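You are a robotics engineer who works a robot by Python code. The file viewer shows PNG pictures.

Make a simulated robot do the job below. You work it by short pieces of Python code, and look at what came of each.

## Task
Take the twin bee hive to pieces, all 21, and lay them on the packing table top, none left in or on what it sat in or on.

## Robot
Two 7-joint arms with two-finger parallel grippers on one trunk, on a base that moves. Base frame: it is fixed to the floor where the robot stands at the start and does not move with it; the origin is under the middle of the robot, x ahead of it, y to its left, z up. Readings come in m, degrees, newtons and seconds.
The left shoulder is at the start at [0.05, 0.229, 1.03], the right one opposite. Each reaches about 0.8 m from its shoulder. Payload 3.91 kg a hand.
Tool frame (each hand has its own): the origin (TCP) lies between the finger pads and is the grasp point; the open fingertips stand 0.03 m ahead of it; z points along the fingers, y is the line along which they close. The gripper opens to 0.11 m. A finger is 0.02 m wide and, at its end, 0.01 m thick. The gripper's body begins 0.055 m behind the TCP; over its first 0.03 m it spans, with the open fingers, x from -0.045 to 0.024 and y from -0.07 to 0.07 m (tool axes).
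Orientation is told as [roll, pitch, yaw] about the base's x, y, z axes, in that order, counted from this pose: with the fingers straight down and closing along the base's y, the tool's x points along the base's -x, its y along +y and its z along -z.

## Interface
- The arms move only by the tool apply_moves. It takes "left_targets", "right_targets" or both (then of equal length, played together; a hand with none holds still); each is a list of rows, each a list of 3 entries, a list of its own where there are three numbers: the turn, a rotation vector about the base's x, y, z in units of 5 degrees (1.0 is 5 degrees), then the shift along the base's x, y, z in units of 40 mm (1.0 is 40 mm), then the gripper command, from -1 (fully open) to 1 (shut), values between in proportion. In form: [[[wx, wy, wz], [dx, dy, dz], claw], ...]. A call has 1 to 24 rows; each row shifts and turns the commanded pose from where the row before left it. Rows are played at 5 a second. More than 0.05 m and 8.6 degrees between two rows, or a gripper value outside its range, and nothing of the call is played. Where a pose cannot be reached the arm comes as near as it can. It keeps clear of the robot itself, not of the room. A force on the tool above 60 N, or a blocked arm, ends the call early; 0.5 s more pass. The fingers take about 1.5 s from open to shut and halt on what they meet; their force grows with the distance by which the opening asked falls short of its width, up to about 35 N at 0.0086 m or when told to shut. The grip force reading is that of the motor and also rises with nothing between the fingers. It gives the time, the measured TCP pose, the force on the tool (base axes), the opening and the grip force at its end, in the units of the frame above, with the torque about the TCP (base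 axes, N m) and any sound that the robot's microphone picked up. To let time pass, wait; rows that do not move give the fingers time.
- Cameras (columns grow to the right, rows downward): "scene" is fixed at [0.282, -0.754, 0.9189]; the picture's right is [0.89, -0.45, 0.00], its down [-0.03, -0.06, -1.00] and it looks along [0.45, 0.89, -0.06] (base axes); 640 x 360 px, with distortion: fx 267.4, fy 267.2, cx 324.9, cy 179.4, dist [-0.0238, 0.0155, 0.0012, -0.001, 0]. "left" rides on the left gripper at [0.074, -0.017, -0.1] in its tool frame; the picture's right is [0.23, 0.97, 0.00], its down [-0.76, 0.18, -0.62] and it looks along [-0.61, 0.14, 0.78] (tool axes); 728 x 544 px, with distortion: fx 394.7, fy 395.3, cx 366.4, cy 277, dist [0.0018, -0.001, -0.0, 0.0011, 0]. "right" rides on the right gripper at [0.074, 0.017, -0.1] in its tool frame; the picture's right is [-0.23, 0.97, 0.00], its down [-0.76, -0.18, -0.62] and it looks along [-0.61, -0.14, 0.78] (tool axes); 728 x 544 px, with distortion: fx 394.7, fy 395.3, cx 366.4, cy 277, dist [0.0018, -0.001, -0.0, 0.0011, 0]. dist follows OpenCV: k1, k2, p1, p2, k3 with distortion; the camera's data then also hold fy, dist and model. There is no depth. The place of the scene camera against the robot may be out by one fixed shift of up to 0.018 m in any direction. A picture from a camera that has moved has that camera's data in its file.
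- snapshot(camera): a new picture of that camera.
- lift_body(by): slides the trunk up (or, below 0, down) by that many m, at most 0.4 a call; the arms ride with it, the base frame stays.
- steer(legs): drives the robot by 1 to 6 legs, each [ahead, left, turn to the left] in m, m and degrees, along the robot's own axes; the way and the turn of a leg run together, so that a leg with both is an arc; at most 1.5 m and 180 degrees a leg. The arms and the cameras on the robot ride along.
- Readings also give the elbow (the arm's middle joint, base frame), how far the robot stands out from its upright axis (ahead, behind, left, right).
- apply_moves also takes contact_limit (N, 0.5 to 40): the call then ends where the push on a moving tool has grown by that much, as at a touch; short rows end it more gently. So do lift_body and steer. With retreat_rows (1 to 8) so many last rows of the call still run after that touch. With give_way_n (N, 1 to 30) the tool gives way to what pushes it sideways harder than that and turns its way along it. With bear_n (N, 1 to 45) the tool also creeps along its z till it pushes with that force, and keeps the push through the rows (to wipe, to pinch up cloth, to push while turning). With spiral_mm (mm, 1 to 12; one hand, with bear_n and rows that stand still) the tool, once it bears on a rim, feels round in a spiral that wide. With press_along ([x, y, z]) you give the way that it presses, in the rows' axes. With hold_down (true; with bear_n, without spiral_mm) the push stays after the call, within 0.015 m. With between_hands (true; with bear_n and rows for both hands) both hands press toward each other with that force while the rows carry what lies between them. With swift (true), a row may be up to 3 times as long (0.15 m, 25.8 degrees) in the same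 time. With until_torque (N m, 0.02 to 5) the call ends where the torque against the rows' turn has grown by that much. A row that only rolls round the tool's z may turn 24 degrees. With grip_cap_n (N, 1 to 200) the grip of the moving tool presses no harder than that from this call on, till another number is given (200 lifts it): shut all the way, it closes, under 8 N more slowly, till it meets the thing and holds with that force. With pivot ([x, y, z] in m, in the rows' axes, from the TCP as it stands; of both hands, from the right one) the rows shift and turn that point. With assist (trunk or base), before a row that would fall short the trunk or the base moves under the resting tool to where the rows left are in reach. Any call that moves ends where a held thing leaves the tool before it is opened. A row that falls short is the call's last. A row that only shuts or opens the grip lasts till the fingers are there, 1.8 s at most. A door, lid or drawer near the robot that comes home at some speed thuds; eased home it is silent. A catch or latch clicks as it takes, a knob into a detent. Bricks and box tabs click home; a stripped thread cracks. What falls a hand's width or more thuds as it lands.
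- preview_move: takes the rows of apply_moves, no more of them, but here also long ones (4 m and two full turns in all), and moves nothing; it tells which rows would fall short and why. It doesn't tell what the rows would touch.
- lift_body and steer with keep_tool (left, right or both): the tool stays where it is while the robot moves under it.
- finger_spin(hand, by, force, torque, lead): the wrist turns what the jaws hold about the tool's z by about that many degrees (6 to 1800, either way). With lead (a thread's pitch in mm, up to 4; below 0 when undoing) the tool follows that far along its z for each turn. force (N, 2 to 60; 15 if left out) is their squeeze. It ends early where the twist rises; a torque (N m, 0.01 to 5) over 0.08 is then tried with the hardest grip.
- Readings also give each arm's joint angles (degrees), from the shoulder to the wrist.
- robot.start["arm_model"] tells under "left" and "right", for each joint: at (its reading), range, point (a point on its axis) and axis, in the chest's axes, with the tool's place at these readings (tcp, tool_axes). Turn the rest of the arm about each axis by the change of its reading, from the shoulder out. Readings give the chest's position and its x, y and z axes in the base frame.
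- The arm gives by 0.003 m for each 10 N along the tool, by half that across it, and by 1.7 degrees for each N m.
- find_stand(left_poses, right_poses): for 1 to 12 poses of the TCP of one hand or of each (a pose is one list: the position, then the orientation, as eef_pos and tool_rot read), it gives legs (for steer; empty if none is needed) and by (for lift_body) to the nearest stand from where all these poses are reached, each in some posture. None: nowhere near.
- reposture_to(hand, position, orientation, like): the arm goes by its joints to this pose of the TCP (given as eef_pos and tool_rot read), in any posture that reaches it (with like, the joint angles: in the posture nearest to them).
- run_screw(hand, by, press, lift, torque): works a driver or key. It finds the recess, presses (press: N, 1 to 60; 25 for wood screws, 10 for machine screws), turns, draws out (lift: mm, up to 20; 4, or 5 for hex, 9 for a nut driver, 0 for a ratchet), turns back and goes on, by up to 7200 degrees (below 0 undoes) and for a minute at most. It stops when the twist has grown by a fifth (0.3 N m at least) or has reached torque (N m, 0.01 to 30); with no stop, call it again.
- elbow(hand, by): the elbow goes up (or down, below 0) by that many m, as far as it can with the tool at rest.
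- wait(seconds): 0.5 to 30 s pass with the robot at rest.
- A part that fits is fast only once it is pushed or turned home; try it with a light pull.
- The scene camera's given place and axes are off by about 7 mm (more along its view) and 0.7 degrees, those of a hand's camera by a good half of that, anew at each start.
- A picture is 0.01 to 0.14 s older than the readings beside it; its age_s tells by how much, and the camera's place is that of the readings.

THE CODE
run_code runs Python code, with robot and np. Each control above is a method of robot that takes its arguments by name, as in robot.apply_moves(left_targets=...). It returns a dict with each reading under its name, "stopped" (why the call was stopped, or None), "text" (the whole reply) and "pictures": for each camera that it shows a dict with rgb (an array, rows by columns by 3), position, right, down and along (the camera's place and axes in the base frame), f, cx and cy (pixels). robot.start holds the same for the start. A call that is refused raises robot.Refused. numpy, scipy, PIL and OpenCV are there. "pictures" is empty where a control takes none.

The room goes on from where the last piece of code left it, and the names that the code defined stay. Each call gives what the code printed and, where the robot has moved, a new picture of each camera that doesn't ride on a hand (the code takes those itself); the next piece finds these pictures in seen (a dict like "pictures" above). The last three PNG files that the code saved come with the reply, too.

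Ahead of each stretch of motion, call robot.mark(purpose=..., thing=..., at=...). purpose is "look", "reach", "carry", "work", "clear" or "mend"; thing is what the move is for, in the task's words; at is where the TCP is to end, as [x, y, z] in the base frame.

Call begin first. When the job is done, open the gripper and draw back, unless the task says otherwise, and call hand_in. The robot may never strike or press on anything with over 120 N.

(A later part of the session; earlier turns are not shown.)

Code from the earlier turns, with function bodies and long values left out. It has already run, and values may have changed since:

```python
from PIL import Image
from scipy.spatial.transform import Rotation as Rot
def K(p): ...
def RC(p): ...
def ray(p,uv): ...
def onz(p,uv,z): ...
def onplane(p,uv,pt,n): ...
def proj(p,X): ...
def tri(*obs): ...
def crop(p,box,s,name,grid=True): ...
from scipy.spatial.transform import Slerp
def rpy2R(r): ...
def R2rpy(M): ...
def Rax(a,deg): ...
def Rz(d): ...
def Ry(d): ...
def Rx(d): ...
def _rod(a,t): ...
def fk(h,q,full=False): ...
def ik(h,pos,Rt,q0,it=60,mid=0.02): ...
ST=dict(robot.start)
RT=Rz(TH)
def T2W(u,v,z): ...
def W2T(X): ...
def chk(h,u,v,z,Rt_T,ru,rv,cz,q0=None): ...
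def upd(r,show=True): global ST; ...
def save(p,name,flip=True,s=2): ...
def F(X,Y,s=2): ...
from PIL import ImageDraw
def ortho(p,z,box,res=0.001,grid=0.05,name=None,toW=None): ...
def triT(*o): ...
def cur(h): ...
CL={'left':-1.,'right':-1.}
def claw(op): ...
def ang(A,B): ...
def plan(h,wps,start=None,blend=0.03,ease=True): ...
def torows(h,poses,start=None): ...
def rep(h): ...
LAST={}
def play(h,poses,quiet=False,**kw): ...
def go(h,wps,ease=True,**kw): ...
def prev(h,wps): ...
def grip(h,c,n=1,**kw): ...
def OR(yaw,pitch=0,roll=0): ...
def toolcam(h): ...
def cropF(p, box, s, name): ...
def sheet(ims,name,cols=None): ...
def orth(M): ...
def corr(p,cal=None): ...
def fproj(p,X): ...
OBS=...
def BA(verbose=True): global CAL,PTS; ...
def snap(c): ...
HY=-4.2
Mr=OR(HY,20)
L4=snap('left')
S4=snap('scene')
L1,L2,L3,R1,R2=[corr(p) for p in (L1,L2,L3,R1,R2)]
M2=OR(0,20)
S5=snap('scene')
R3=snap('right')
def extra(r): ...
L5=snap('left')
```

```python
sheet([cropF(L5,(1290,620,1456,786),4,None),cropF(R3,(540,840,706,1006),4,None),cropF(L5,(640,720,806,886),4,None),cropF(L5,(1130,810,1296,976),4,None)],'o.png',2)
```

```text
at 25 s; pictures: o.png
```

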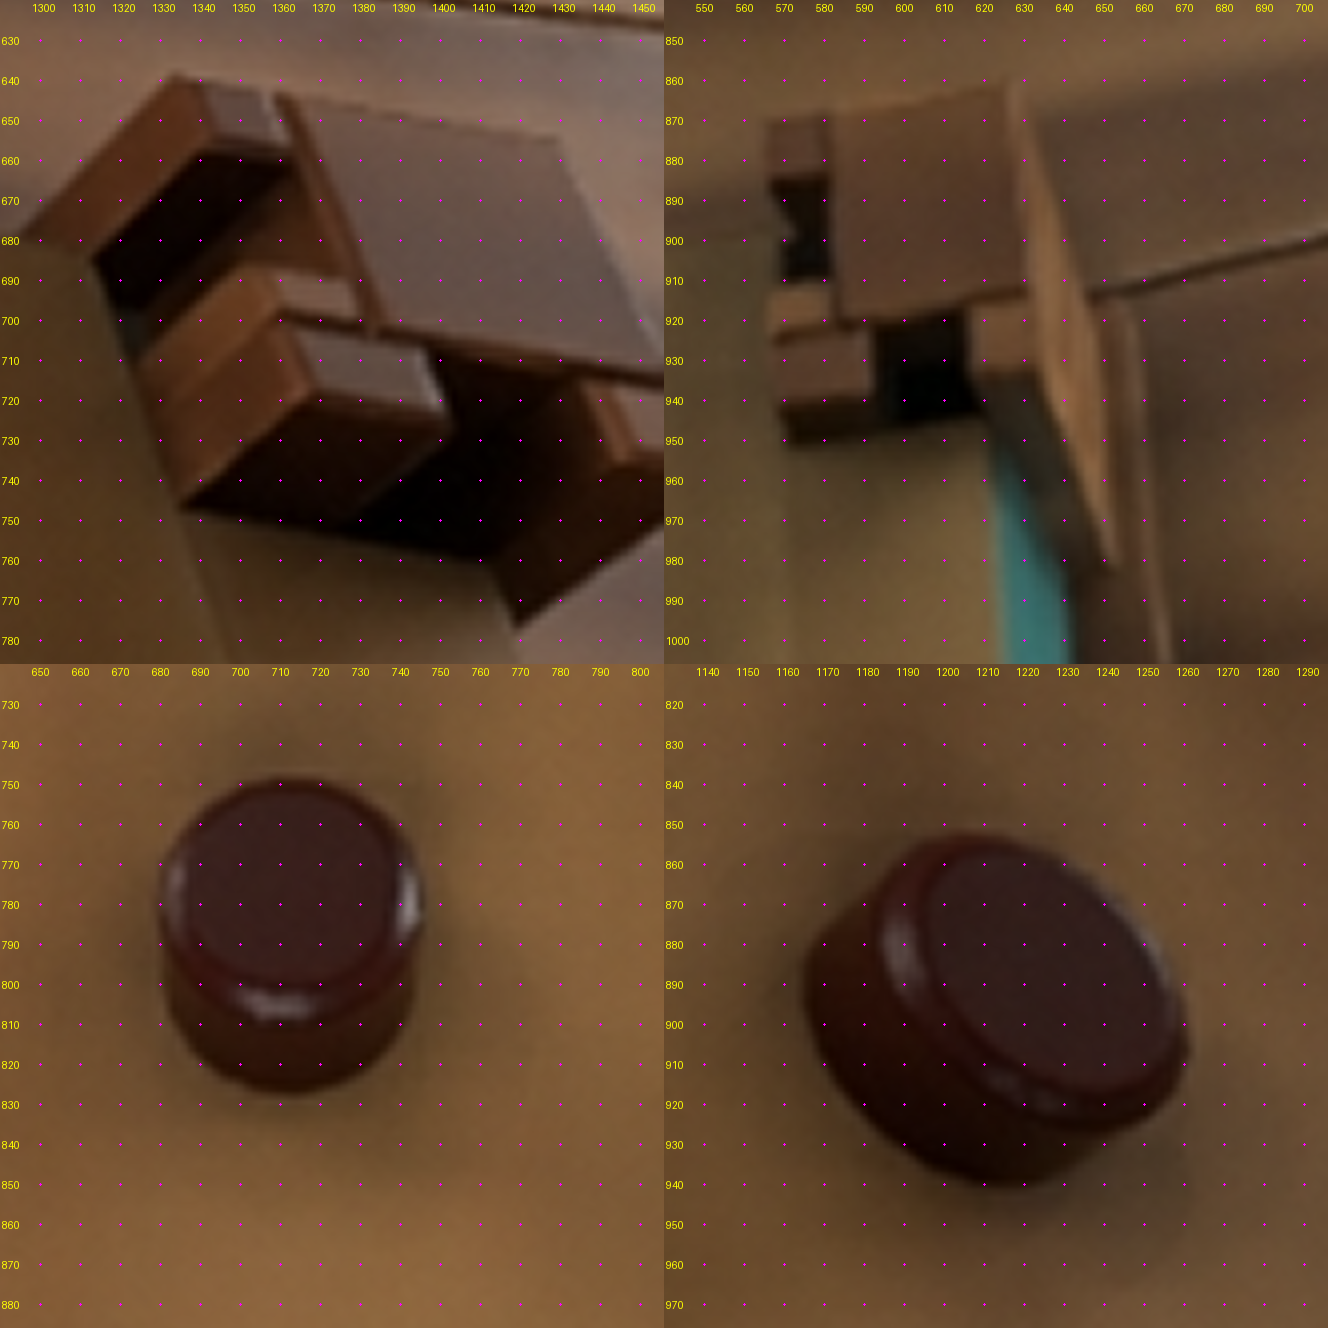

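```python
OBS['postFR_o']=[(L5,F(1430,654.5)),(R3,F(626,861))]
OBS['postFR_a']=[(L5,F(1368,720)),(R3,F(568,941))]
OBS['cov_a']=[(L5,F(1335,747.5)),(R3,F(571,951))]
OBS['cov_b']=[(L5,F(1411,761)),(R3,F(621,945))]
s=BA()
L5=corr(L5);R3=corr(R3)
for z in (0.963,0.966,0.969): print(z,W2T(onz(L5,F(712.5,799),z)).round(4),W2T(onz(L5,F(1203,903),z)).round(4),'tops',W2T(onz(L5,F(713,775),z+0.014)).round(4),W2T(onz(L5,F(1229,887),z+0.014)).round(4))
```

```text
cost 15.567899786376163 172 max 1.6679835482418324
{'left': (array([-0.0006,  0.0018,  0.002 ]), array([ 0.28, -0.  , -0.57])), 'right': (array([ 0.0003, -0.    , -0.0039]), array([-0.06, -0.08,  0.09]))} [ 0.0099  0.03    0.0235 -0.0629  0.0247  0.0451]
FL [0.3625 0.3185 0.9934]
FR [ 0.3349 -0.0437  0.9949]
BL [0.3323 0.1494 1.017 ]
BR [0.3308 0.1277 1.0177]
o1 [0.1321 0.2012 0.8804]
o2 [0.1332 0.2483 0.8825]
o3 [0.1187 0.2186 0.8803]
o4 [0.128  0.195  0.8718]
postFR_o [ 0.3253 -0.0317  0.9858]
postFR_a [0.2929 0.0025 0.9855]
cov_a [0.292  0.0039 0.9675]
cov_b [ 0.29   -0.0214  0.9674]
0.963 [0.2407 0.2244 0.963 ] [0.2302 0.064  0.963 ] tops [0.2425 0.2246 0.977 ] [0.2304 0.0624 0.977 ]
0.966 [0.2393 0.2242 0.966 ] [0.2289 0.0656 0.966 ] tops [0.2411 0.2243 0.98  ] [0.2291 0.0641 0.98  ]
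0.969 [0.2379 0.224  0.969 ] [0.2276 0.0672 0.969 ] tops [0.2396 0.2241 0.983 ] [0.2277 0.0659 0.983 ]
at 25 s; pictures: none, as the robot has not moved
```

```python
def go2(wl,wr,**kw):
    pl,pr=plan('left',wl),plan('right',wr); n=max(len(pl),len(pr))
    def stretch(h,wps,n):
        # same path, n rows
        base=plan(h,wps); k=len(base)
        if k==n: return base
        p,M=cur(h); seq=[(p,M,CL[h])]+base; t=np.arange(k+1); ts=np.arange(1,n+1)*k/n
        sl=Slerp(t,Rot.from_matrix([q[1] for q in seq])); Pp=np.array([q[0] for q in seq])
        return [(np.array([np.interp(x,t,Pp[:,j]) for j in range(3)]),sl(min(x,k)).as_matrix(),float(np.interp(x,t,[q[2] for q in seq]))) for x in ts]
    rl,rr=torows('left',stretch('left',wl,n)),torows('right',stretch('right',wr,n))
    nch=int(np.ceil(n/24)); sz=int(np.ceil(n/nch))
    for i in range(0,n,sz):
        r=robot.apply_moves(left_targets=rl[i:i+sz],right_targets=rr[i:i+sz],**kw); upd(r,False); extra(r)
        CL['left']=rl[i:i+sz][-1][2]; CL['right']=rr[i:i+sz][-1][2]
        if r['stopped']: print('STOPPED',r['stopped']); break
    rep('left');rep('right'); return r
HY=-4.0; Mk=OR(HY,27)
prev('right',[((0.23,-0.02,1.12),Mk),((0.222,0.0665,1.05),Mk),((0.222,0.0665,1.001),Mk)])
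prev('left',[((0.225,0.2245,1.04),Mk),((0.2326,0.2245,1.001),Mk)])
```

```text
every row is in reach
every row is in reach
at 25 s; pictures: scene
```

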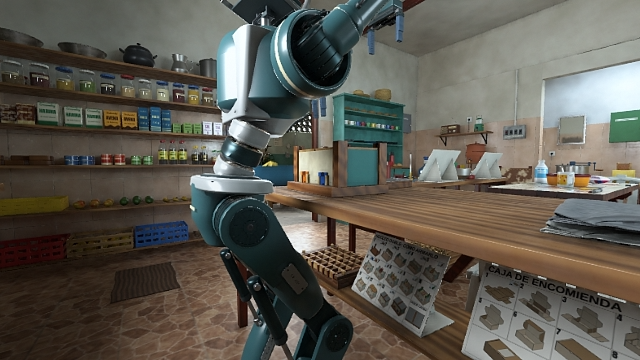

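```python
robot.mark(purpose='reach',thing='inner covers',at=list(T2W(0.2326,0.2245,1.001)))
go2([((0.226,0.2245,1.04),Mk,claw(0.045)),((0.2326,0.2245,1.002),Mk,claw(0.045),0.015)],[((0.21,0.01,1.10),Mk,claw(0.045))])
L6,R6=snap('left'),snap('right')
def mark_pts(p,ptsT,name,s=2):
    im=Image.fromarray(p['rgb'][::-1,::-1]).resize((728*s,544*s),Image.BICUBIC); d=ImageDraw.Draw(im)
    for X in ptsT:
        uv=proj(p,T2W(*X))[0]; x,y=(727.5-uv[0])*s,(543.5-uv[1])*s; d.line([x-4,y,x+4,y],fill='cyan'); d.line([x,y-4,x,y+4],fill='cyan')
    if name: im.save(name)
    return im
kn=[(0.2386,0.224,0.9835),(0.228,0.066,0.9835)]
mark_pts(L6,kn,'l.png');mark_pts(R6,kn,'r.png')
```

```text
left T [0.2313 0.2255 1.001 ] rpy [ -0.1 -27.   -3.8] F [0.8, -1.2, 0.1] Tq [-0.04, 0.01, 0.02] open 0.0453 grip 0.1 q [128.3, 57.3, -126.2, 141.9, -107.7, 67.1, -97.4] elb [0.06 0.51 1.25] cz 1.1502
right T [0.2082 0.0093 1.1   ] rpy [ -0.4 -27.2  -3.7] F [0.1, -0.9, 0.4] Tq [0.01, -0.02, 0.03] open 0.0447 grip 0.0 q [141.6, 14.4, -109.2, 123.1, -75.4, 69.0, -75.1] elb [ 0.11 -0.26  1.39] cz 1.1502
at 27 s; pictures: scene, l.png, r.png
```

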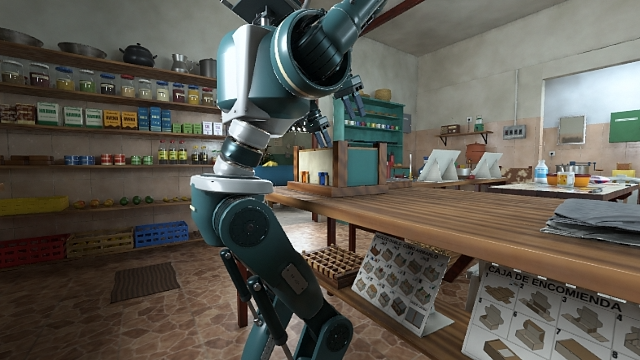

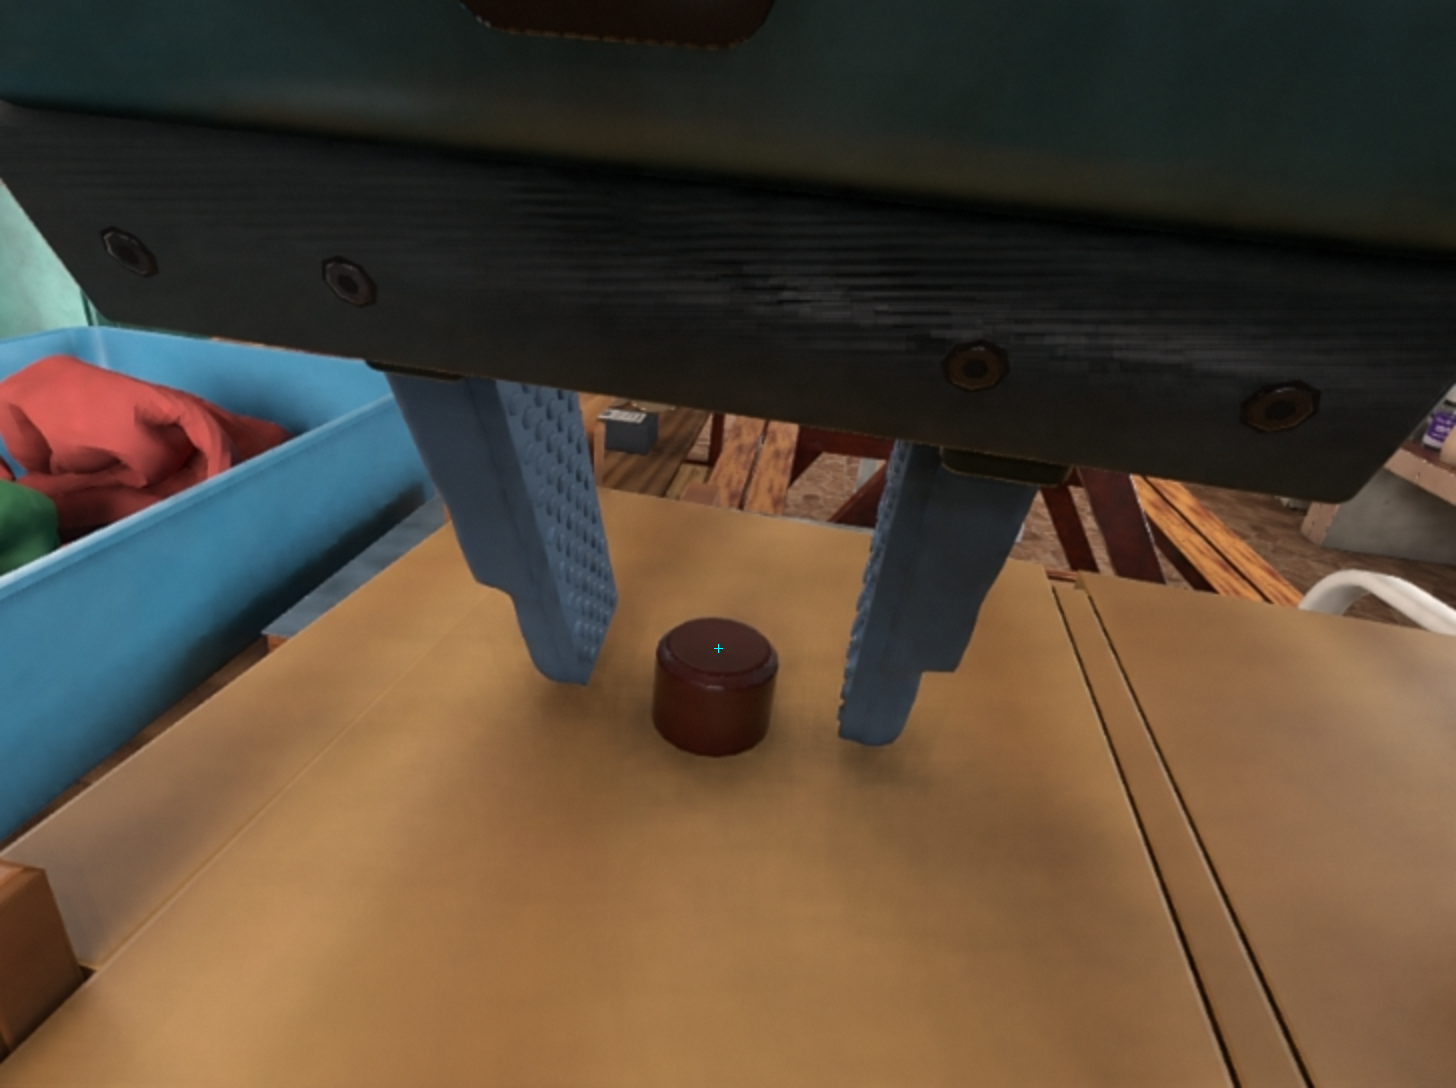

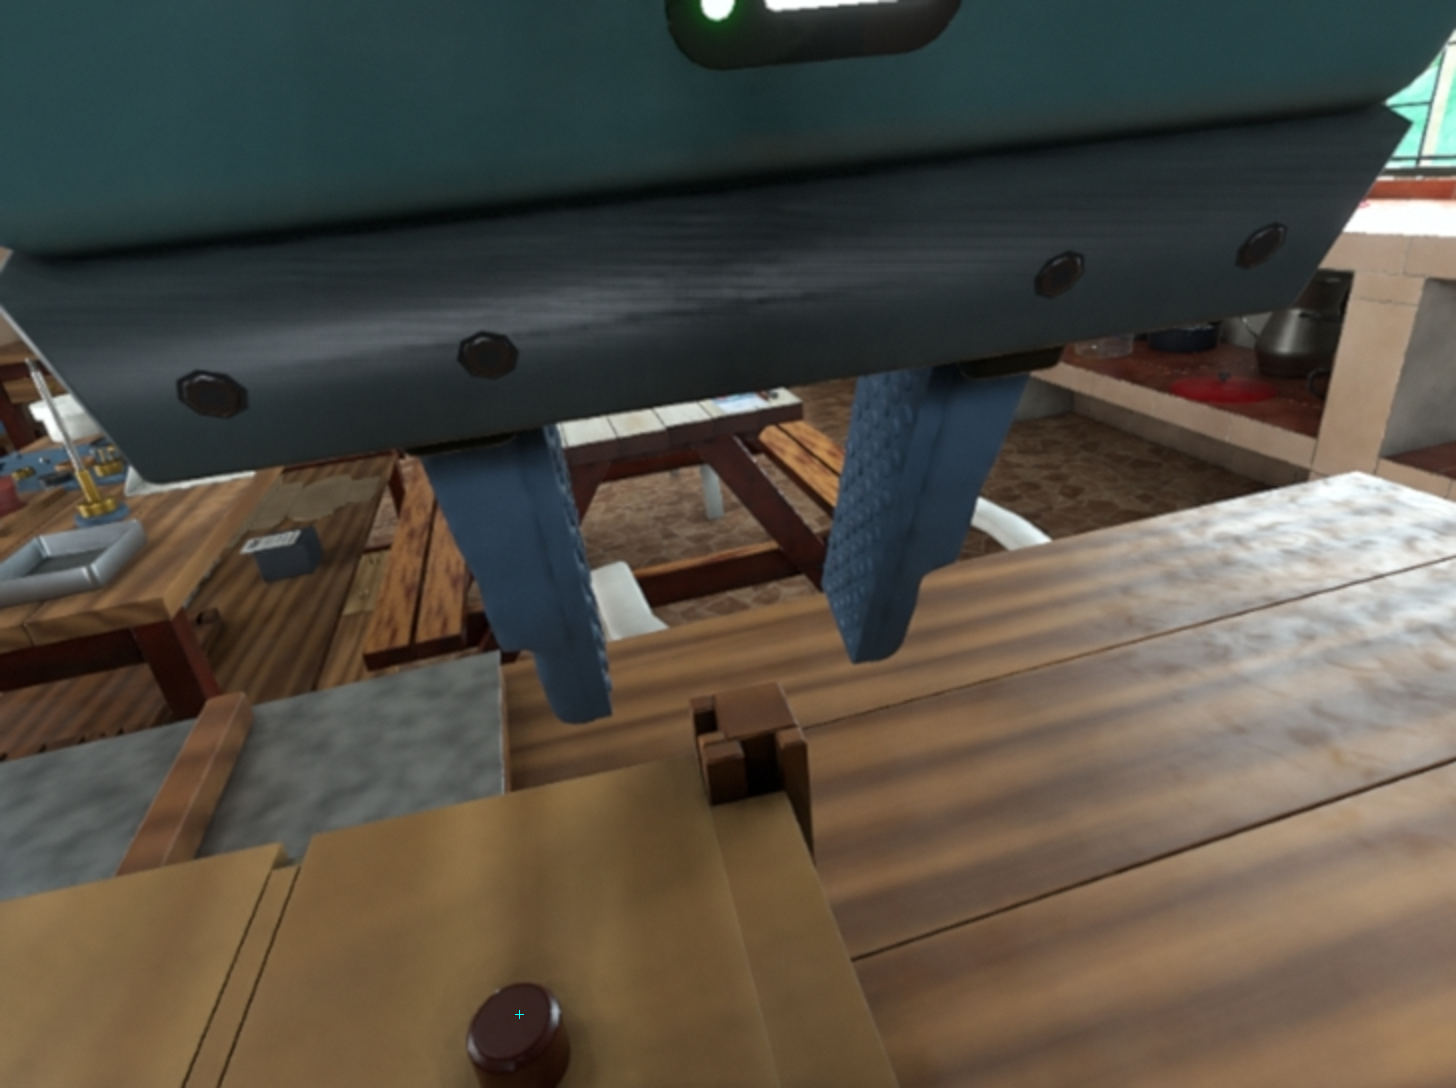

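```python
EST={}
def meas(h): return W2T(ST[h+'_eef_pos']), RT.T@rpy2R(ST[h+'_tool_rot'])
def cur(h): return EST[h] if h in EST else meas(h)
def track(h,pose,stopped):
    p,M=meas(h)
    if stopped or np.linalg.norm(p-pose[0])>0.004 or ang(M,pose[1])>1.5: EST[h]=(p,M)
    else: EST[h]=(0.65*pose[0]+0.35*p,Rot.from_matrix([pose[1],M]).mean([0.65,0.35]).as_matrix())
def play(h,poses,quiet=False,**kw):
    rows=torows(h,poses)
    nch=int(np.ceil(len(rows)/24)); sz=int(np.ceil(len(rows)/nch))
    for i in range(0,len(rows),sz):
        r=robot.apply_moves(**{h+'_targets':rows[i:i+sz]},**kw); upd(r,False); CL[h]=rows[i:i+sz][-1][2]; extra(r)
        if r['stopped']: print('STOPPED',r['stopped'][:90]); break
    LAST['r']=r; track(h,poses[-1],r['stopped'])
    if not quiet: rep(h)
    return r
def rep(h):
    p,M=meas(h)
    print(h,'T',p.round(4),'rpy',R2rpy(M).round(1),'F',(np.array(ST[h+'_wrist_force'])@RT).round(1),'Tq',(np.array(ST[h+'_torque'])@RT).round(2),'open',ST[h+'_opening'],'grip',ST[h+'_finger_force'],'q',np.round(ST[h+'_joint angles']).astype(int),'elb',W2T(ST[h+'_elbow']).round(2),'cz',ST['chest position'][2])
_go2=go2
def go2(wl,wr,**kw):
    el,er=plan('left',wl)[-1],plan('right',wr)[-1]
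    r=_go2(wl,wr,**kw); track('left',el,r['stopped']);track('right',er,r['stopped']); return r
def drive(du,dv,turn=0,**kw):
    r=upd(robot.steer(legs=[[du,dv,turn]],**kw)); extra(r); EST.clear(); print('robot',W2T(ST['chest position']).round(3),ST['robot x, y, heading']); return r
def up(h,dz): return cur(h)[0]+np.array([0,0,dz])
def mk(purpose,thing,atT): robot.mark(purpose=purpose,thing=thing,at=[float(x) for x in T2W(*atT)])
grip('left',1)
mk('carry','left inner cover',(0.555,0.0,0.845))
go('left',[(up('left',0.028),None,1,0.008),(up('left',0.05),None,1,0.02),((0.27,0.29,1.07),None,1,0.03)])
mk('reach','right inner cover',(0.222,0.0665,1.001))
go('right',[((0.217,0.0665,1.04),Mk,claw(0.045)),((0.222,0.0665,1.0015),Mk,claw(0.045),0.015)])
grip('right',1)
mk('carry','right inner cover',(0.555,-0.69,0.845))
go('right',[(up('right',0.028),None,1,0.008),(up('right',0.065),None,1,0.02)])
L7,R7=snap('left'),snap('right');save(L7,'l.png');save(R7,'r.png');crop(snap('scene'),(260,90,460,210),7,'s.png')
```

```text
left T [0.2315 0.2257 1.0011] rpy [ -0.2 -27.   -3.8] F [-0.   0.4 -0.2] Tq [-0.01 -0.02  0.04] open 0.0209 grip 35.1 q [ 128   57 -126  142 -108   67  -97] elb [0.06 0.51 1.25] cz 1.1502
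left T [0.2709 0.2901 1.0705] rpy [ -0.2 -27.   -3.9] F [-0.6  0.7 -0.8] Tq [ 0.02 -0.01 -0.01] open 0.021 grip 34.3 q [ 136   69 -121  131  -93   74 -123] elb [0.01 0.54 1.23] cz 1.1502
right T [0.222  0.0666 1.0005] rpy [  0.4 -26.9  -4.6] F [ 0.7  1.5 -0.4] Tq [-0.   -0.03  0.  ] open 0.0447 grip 0.0 q [ 131   -2 -117  116  -88   61  -62] elb [ 0.15 -0.17  1.35] cz 1.1502
right T [0.223  0.0661 1.0021] rpy [  0.4 -26.9  -4.5] F [0.5 0.7 0.5] Tq [-0.03  0.   -0.01] open 0.0211 grip 34.4 q [ 131   -2 -117  116  -87   61  -62] elb [ 0.15 -0.17  1.35] cz 1.1502
right T [0.2225 0.0662 1.0658] rpy [  0.3 -26.8  -4.4] F [ 0.1  0.7 -0.8] Tq [-0.02  0.01  0.  ] open 0.0211 grip 34.8 q [ 136    3 -110  114  -79   67  -71] elb [ 0.13 -0.2   1.37] cz 1.1501
at 34 s; pictures: scene, l.png, r.png, s.png
```

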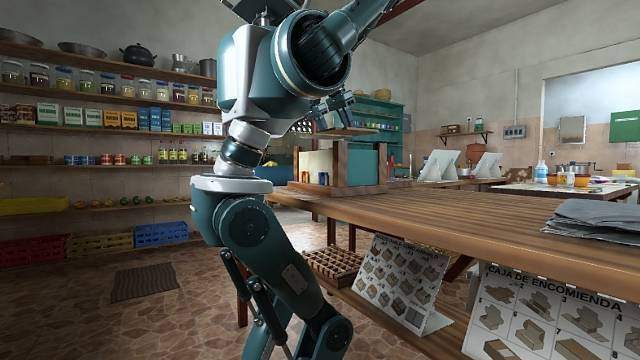

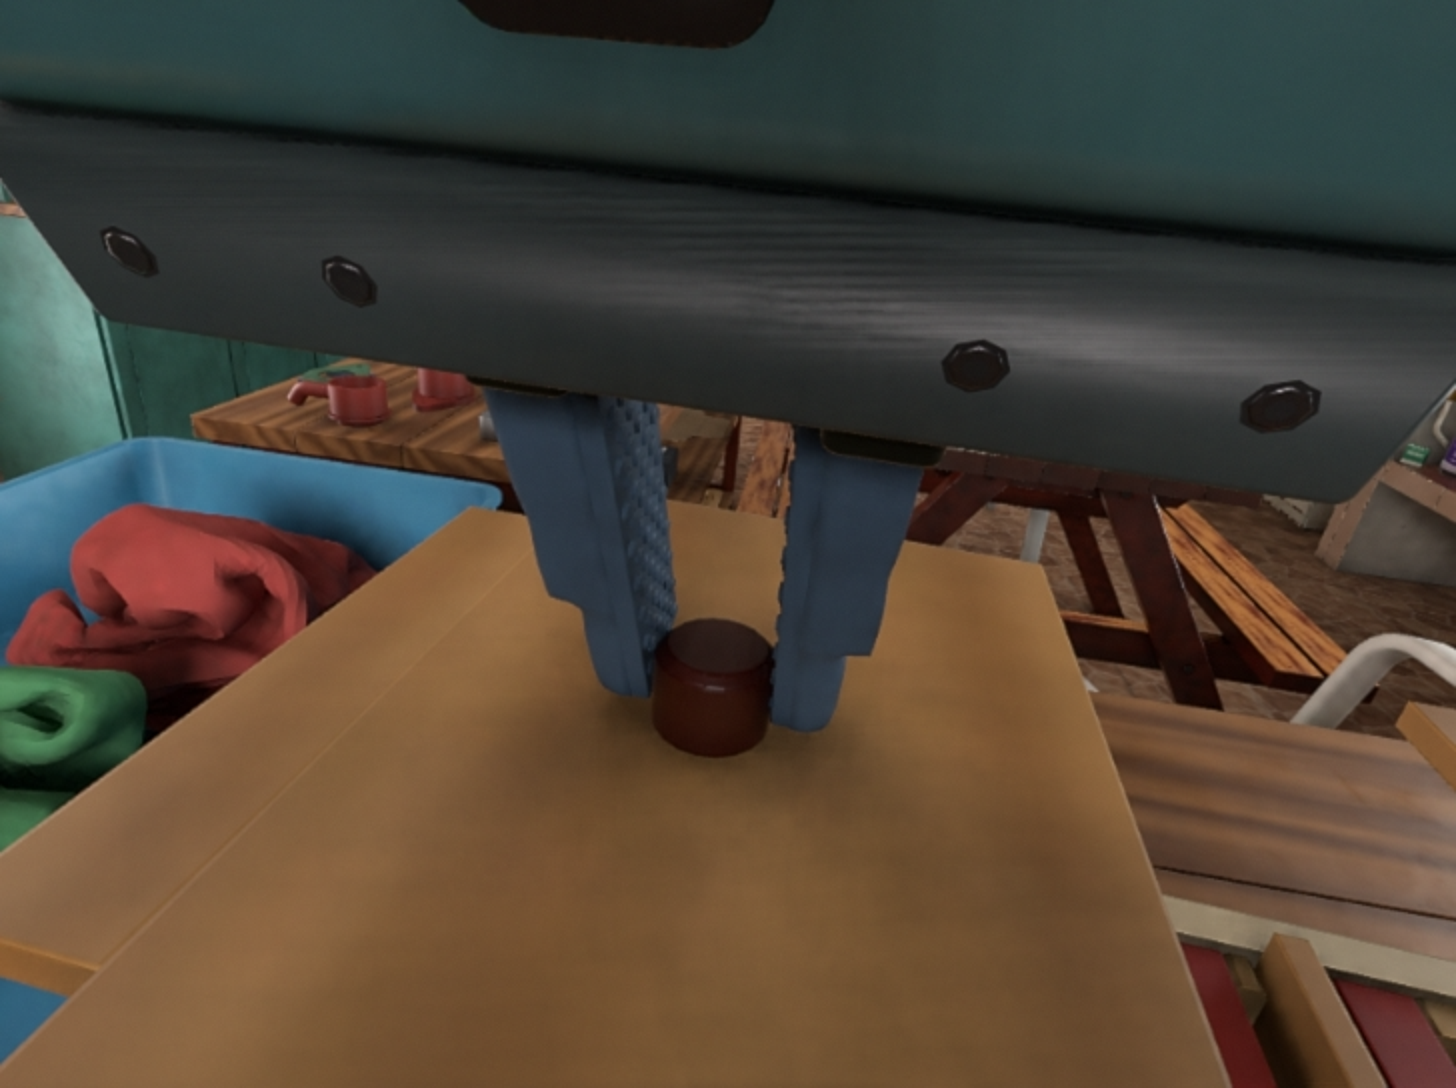

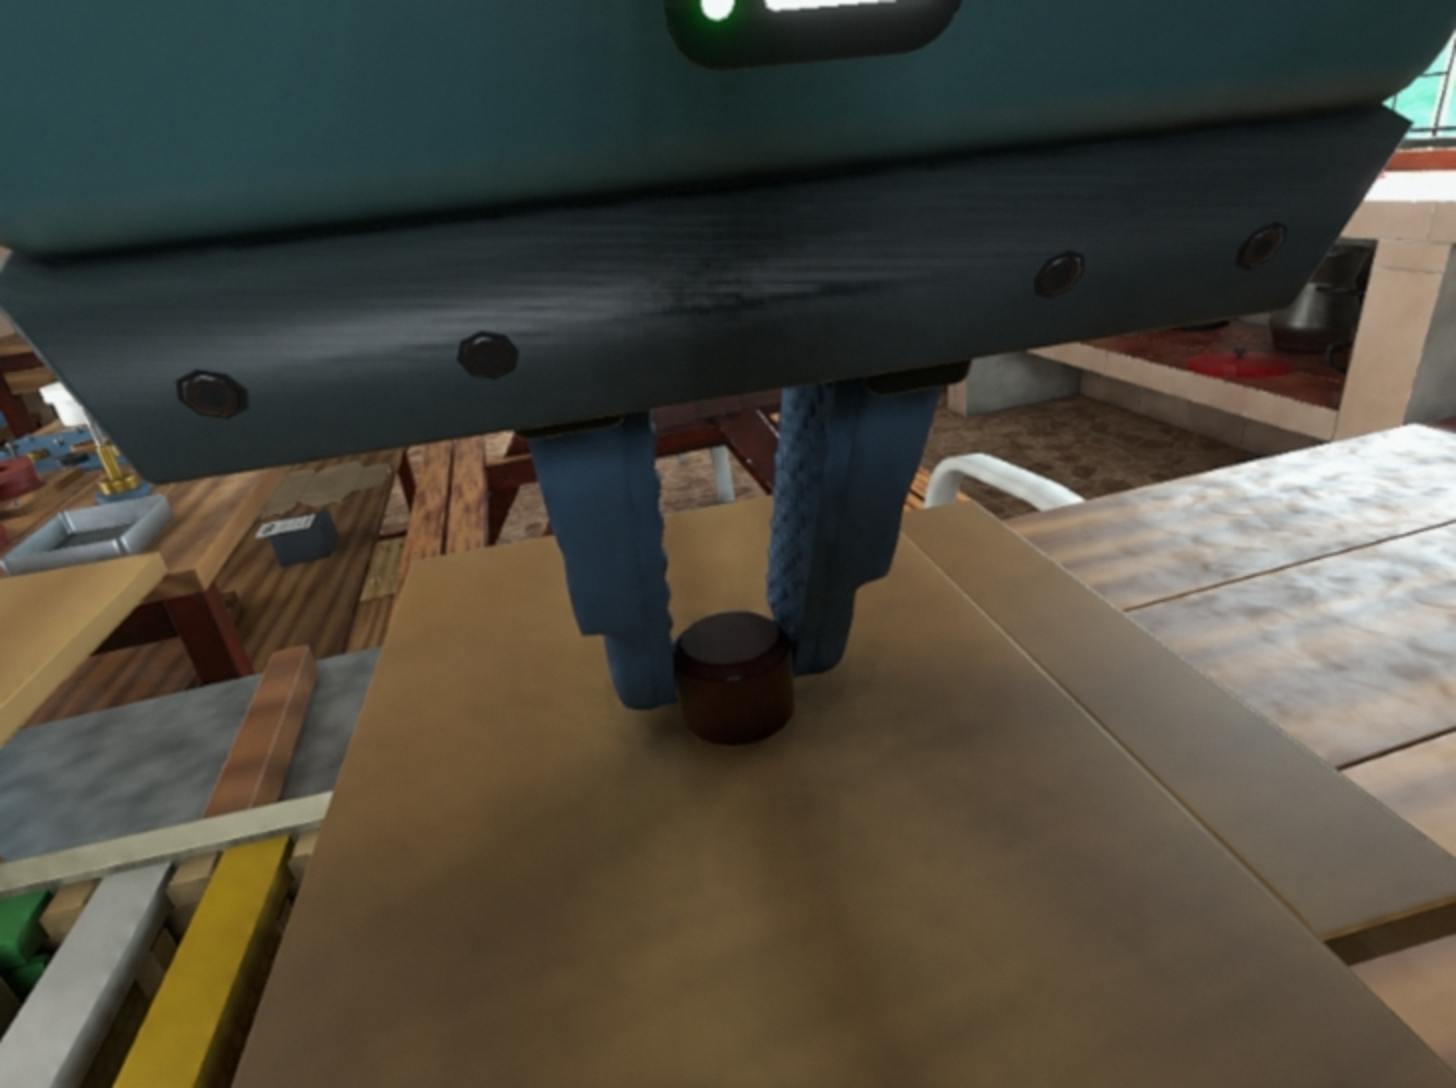

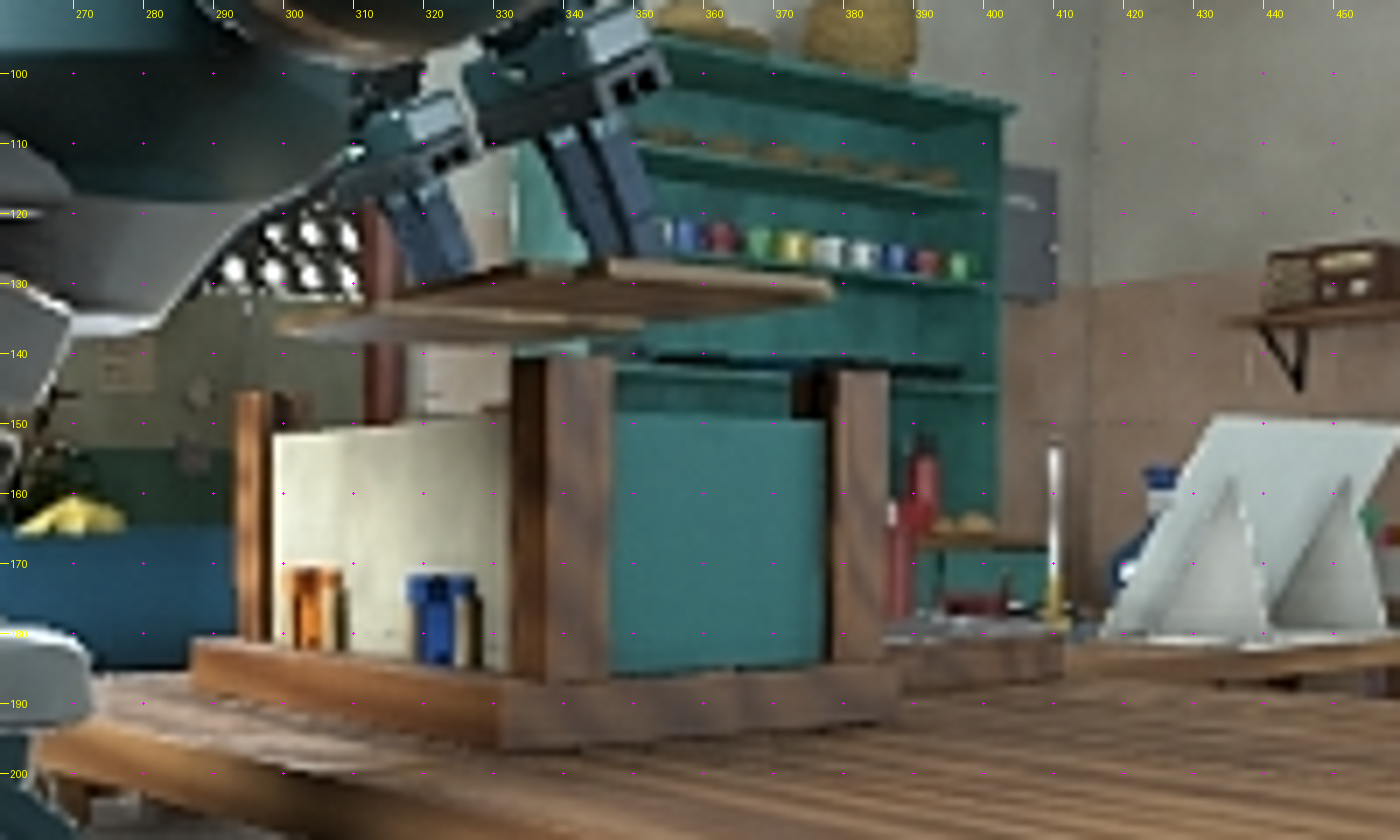

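```python
mk('carry','inner covers',(0.558,-0.685,0.845))
drive(0.0,-0.385)
Mk0=OR(0,27)
rep('left');rep('right')
prev('left',[((0.50,-0.02,1.03),Mk0),((0.558,-0.002,0.92),Mk0),((0.558,-0.002,0.84),Mk0)])
prev('right',[((0.50,-0.62,1.0),Mk0),((0.558,-0.685,0.92),Mk0),((0.558,-0.685,0.84),Mk0)])
```

```text
t 38.2 stopped: None
robot [-0.141 -0.355  1.151] [0.5087, -0.3735, 9.1]
left T [ 0.2695 -0.0922  1.0688] rpy [ -0.2 -27.   -3.9] F [ 0.   0.  -1.3] Tq [-0.05  0.01  0.  ] open 0.021 grip 34.8 q [ 136   69 -121  131  -93   74 -123] elb [0.01 0.16 1.24] cz 1.1514
right T [ 0.2222 -0.318   1.0667] rpy [  0.3 -26.8  -4.6] F [ 0.1  0.4 -1.2] Tq [ 0.02 -0.01  0.  ] open 0.0211 grip 34.7 q [ 136    3 -110  114  -79   67  -71] elb [ 0.13 -0.58  1.37] cz 1.1514
every row is in reach
every row is in reach
at 38 s; pictures: scene
```

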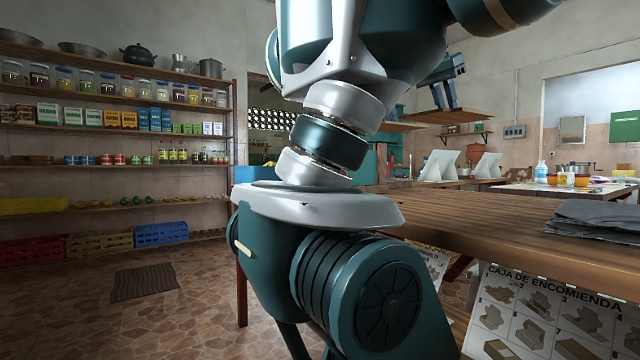

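```python
go2([((0.50,-0.03,1.04),Mk0,1),((0.558,-0.003,0.93),Mk0,1),((0.558,-0.003,0.853),Mk0,1,0.03)],[((0.48,-0.62,1.0),Mk0,1),((0.558,-0.688,0.92),Mk0,1),((0.558,-0.688,0.853),Mk0,1,0.03)])
go('left',[(up('left',-0.018),None,1,0.003)],ease=False,contact_limit=3)
go('right',[(up('right',-0.018),None,1,0.003)],ease=False,contact_limit=3)
L8,R8=snap('left'),snap('right');save(L8,'l.png',s=1.5);save(R8,'r.png',s=1.5)
```

```text
left T [ 0.5588 -0.0054  0.8529] rpy [  0.1 -27.1  -0.2] F [-0.4 -0.3 -0.8] Tq [-0.02  0.02 -0.03] open 0.021 grip 34.8 q [  85   30 -113   38  -76   44 -171] elb [0.19 0.01 1.12] cz 1.149
right T [ 0.5577 -0.6901  0.8541] rpy [ -0.1 -26.9   0.2] F [-0.1 -0.7 -2. ] Tq [0.02 0.01 0.  ] open 0.0211 grip 34.6 q [  86   28 -115   40  -77   44 -167] elb [ 0.19 -0.72  1.12] cz 1.149
STOPPED stopped in row 6 (left hand): the force on the tool changed by as much as was asked; the c
left T [ 0.5584 -0.0064  0.8406] rpy [ -0.2 -27.1  -0.1] F [0.9 0.4 0.3] Tq [-0.06 -0.05 -0.06] open 0.021 grip 34.9 q [  83   29 -113   37  -76   43 -172] elb [0.19 0.01 1.11] cz 1.1489
STOPPED stopped in row 6 (right hand): the force on the tool changed by as much as was asked; the 
right T [ 0.5573 -0.6901  0.8422] rpy [ -0.  -27.    0.1] F [ 0.9 -1.3  0.2] Tq [ 0.1  -0.06 -0.04] open 0.021 grip 35.4 q [  84   28 -114   39  -77   43 -168] elb [ 0.19 -0.72  1.11] cz 1.1489
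at 45 s; pictures: scene, l.png, r.png
```

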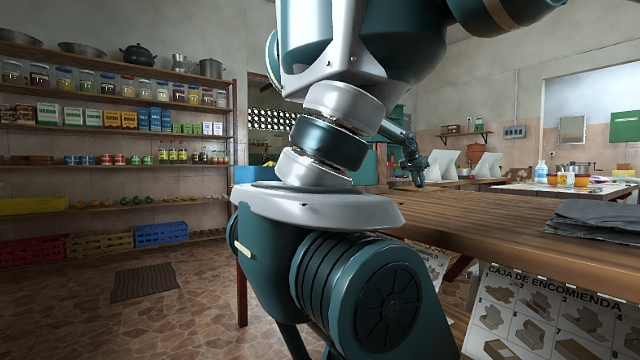

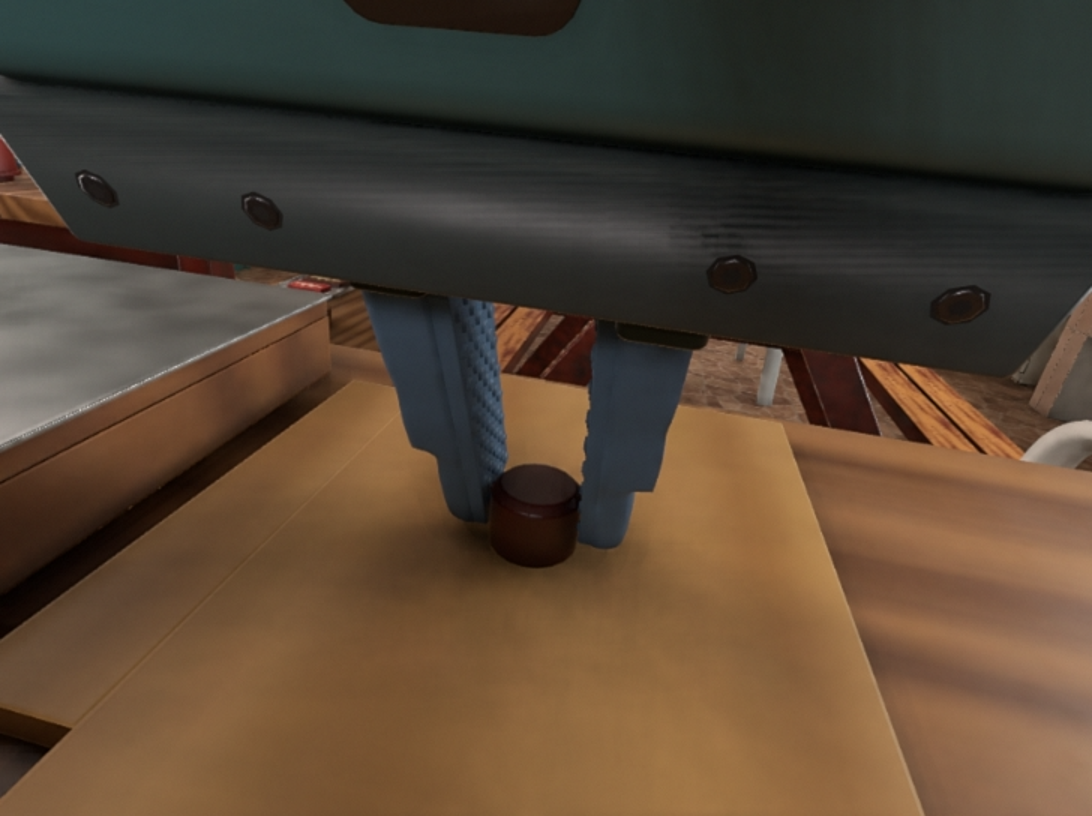

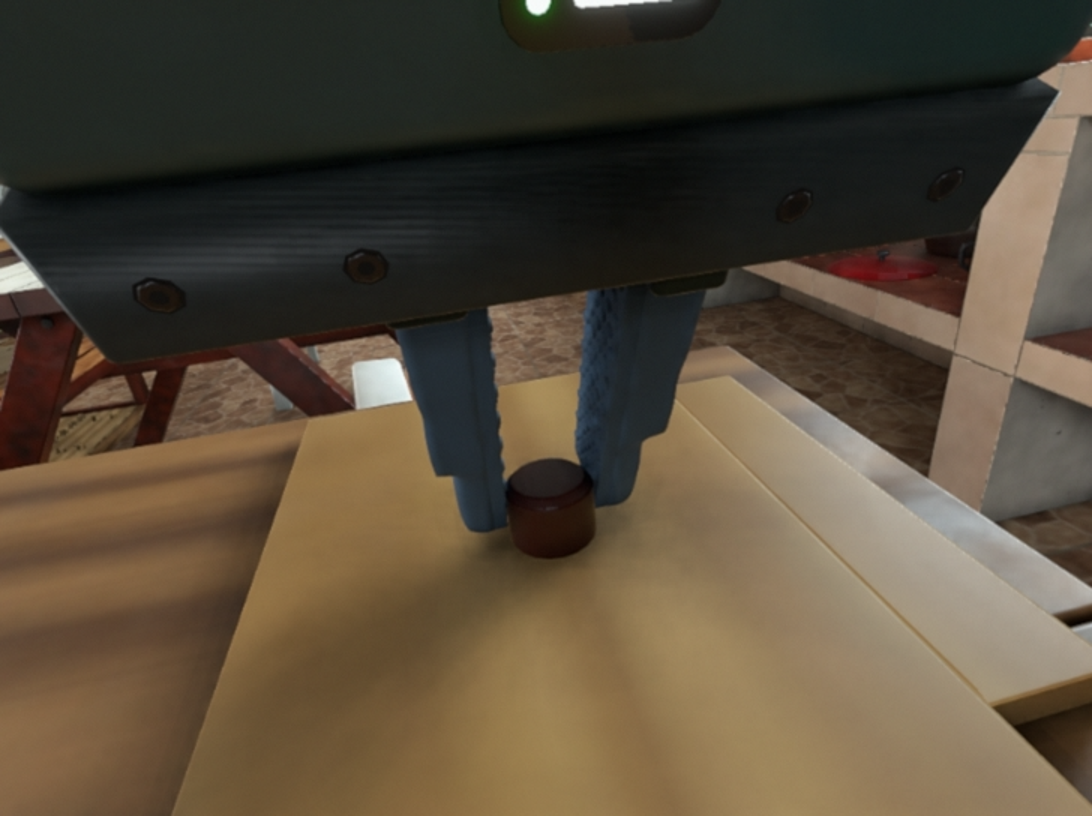

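```python
mk('clear','inner covers',(0.55,-0.69,0.89))
c=claw(0.04)
r=robot.apply_moves(left_targets=[[[0,0,0],[0,0,0],c]],right_targets=[[[0,0,0],[0,0,0],c]]);upd(r);CL['left']=CL['right']=c
c=claw(0.035)
go2([((0.55,-0.006,0.885),Mk0,claw(0.04),0.025),((0.48,-0.04,1.05),OR(-2,18),c),((0.20,-0.125,1.11),OR(HY,0),c)],[((0.55,-0.69,0.885),Mk0,claw(0.04),0.025),((0.45,-0.6,1.02),OR(-2,18),c),((0.19,-0.345,1.11),OR(HY,0),c)])
mk('reach','feeders and frames',(0.19,0.04,1.11))
drive(-0.005,0.385,0.2)
rep('left');rep('right')
L9,R9=snap('left'),snap('right');save(L9,'l.png');save(R9,'r.png')
```

```text
t 46.2 stopped: None
left T [ 0.1987 -0.1242  1.1122] rpy [-0.1 -0.3 -4.2] F [-0.1  0.9  0.3] Tq [-0.02  0.02 -0.03] open 0.0351 grip 0.0 q [ 137   59 -112  123  -61   94 -123] elb [0.04 0.13 1.27] cz 1.149
right T [ 0.1916 -0.3454  1.1118] rpy [-0.2  0.1 -4. ] F [-0.3 -0.8  0.4] Tq [-0.02 -0.03 -0.04] open 0.0355 grip 0.0 q [ 130   14 -102  106  -52   80  -92] elb [ 0.14 -0.64  1.34] cz 1.149
t 54.2 stopped: None
robot [-0.143  0.037  1.149] [0.4396, 0.0121, 8.6]
left T [0.1991 0.265  1.1116] rpy [ 0.3 -0.1 -4.6] F [-0.3  0.4  1.1] Tq [-0.02  0.01  0.02] open 0.0351 grip 0.0 q [ 136   58 -112  123  -61   94 -123] elb [0.04 0.52 1.28] cz 1.1494
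right T [0.1886 0.0448 1.1105] rpy [ 0.   0.2 -4.3] F [-0.   0.3  0.4] Tq [-0.03  0.    0.  ] open 0.0355 grip 0.0 q [ 130   14 -102  106  -52   80  -92] elb [ 0.14 -0.25  1.34] cz 1.1494
at 54 s; pictures: scene, l.png, r.png
```

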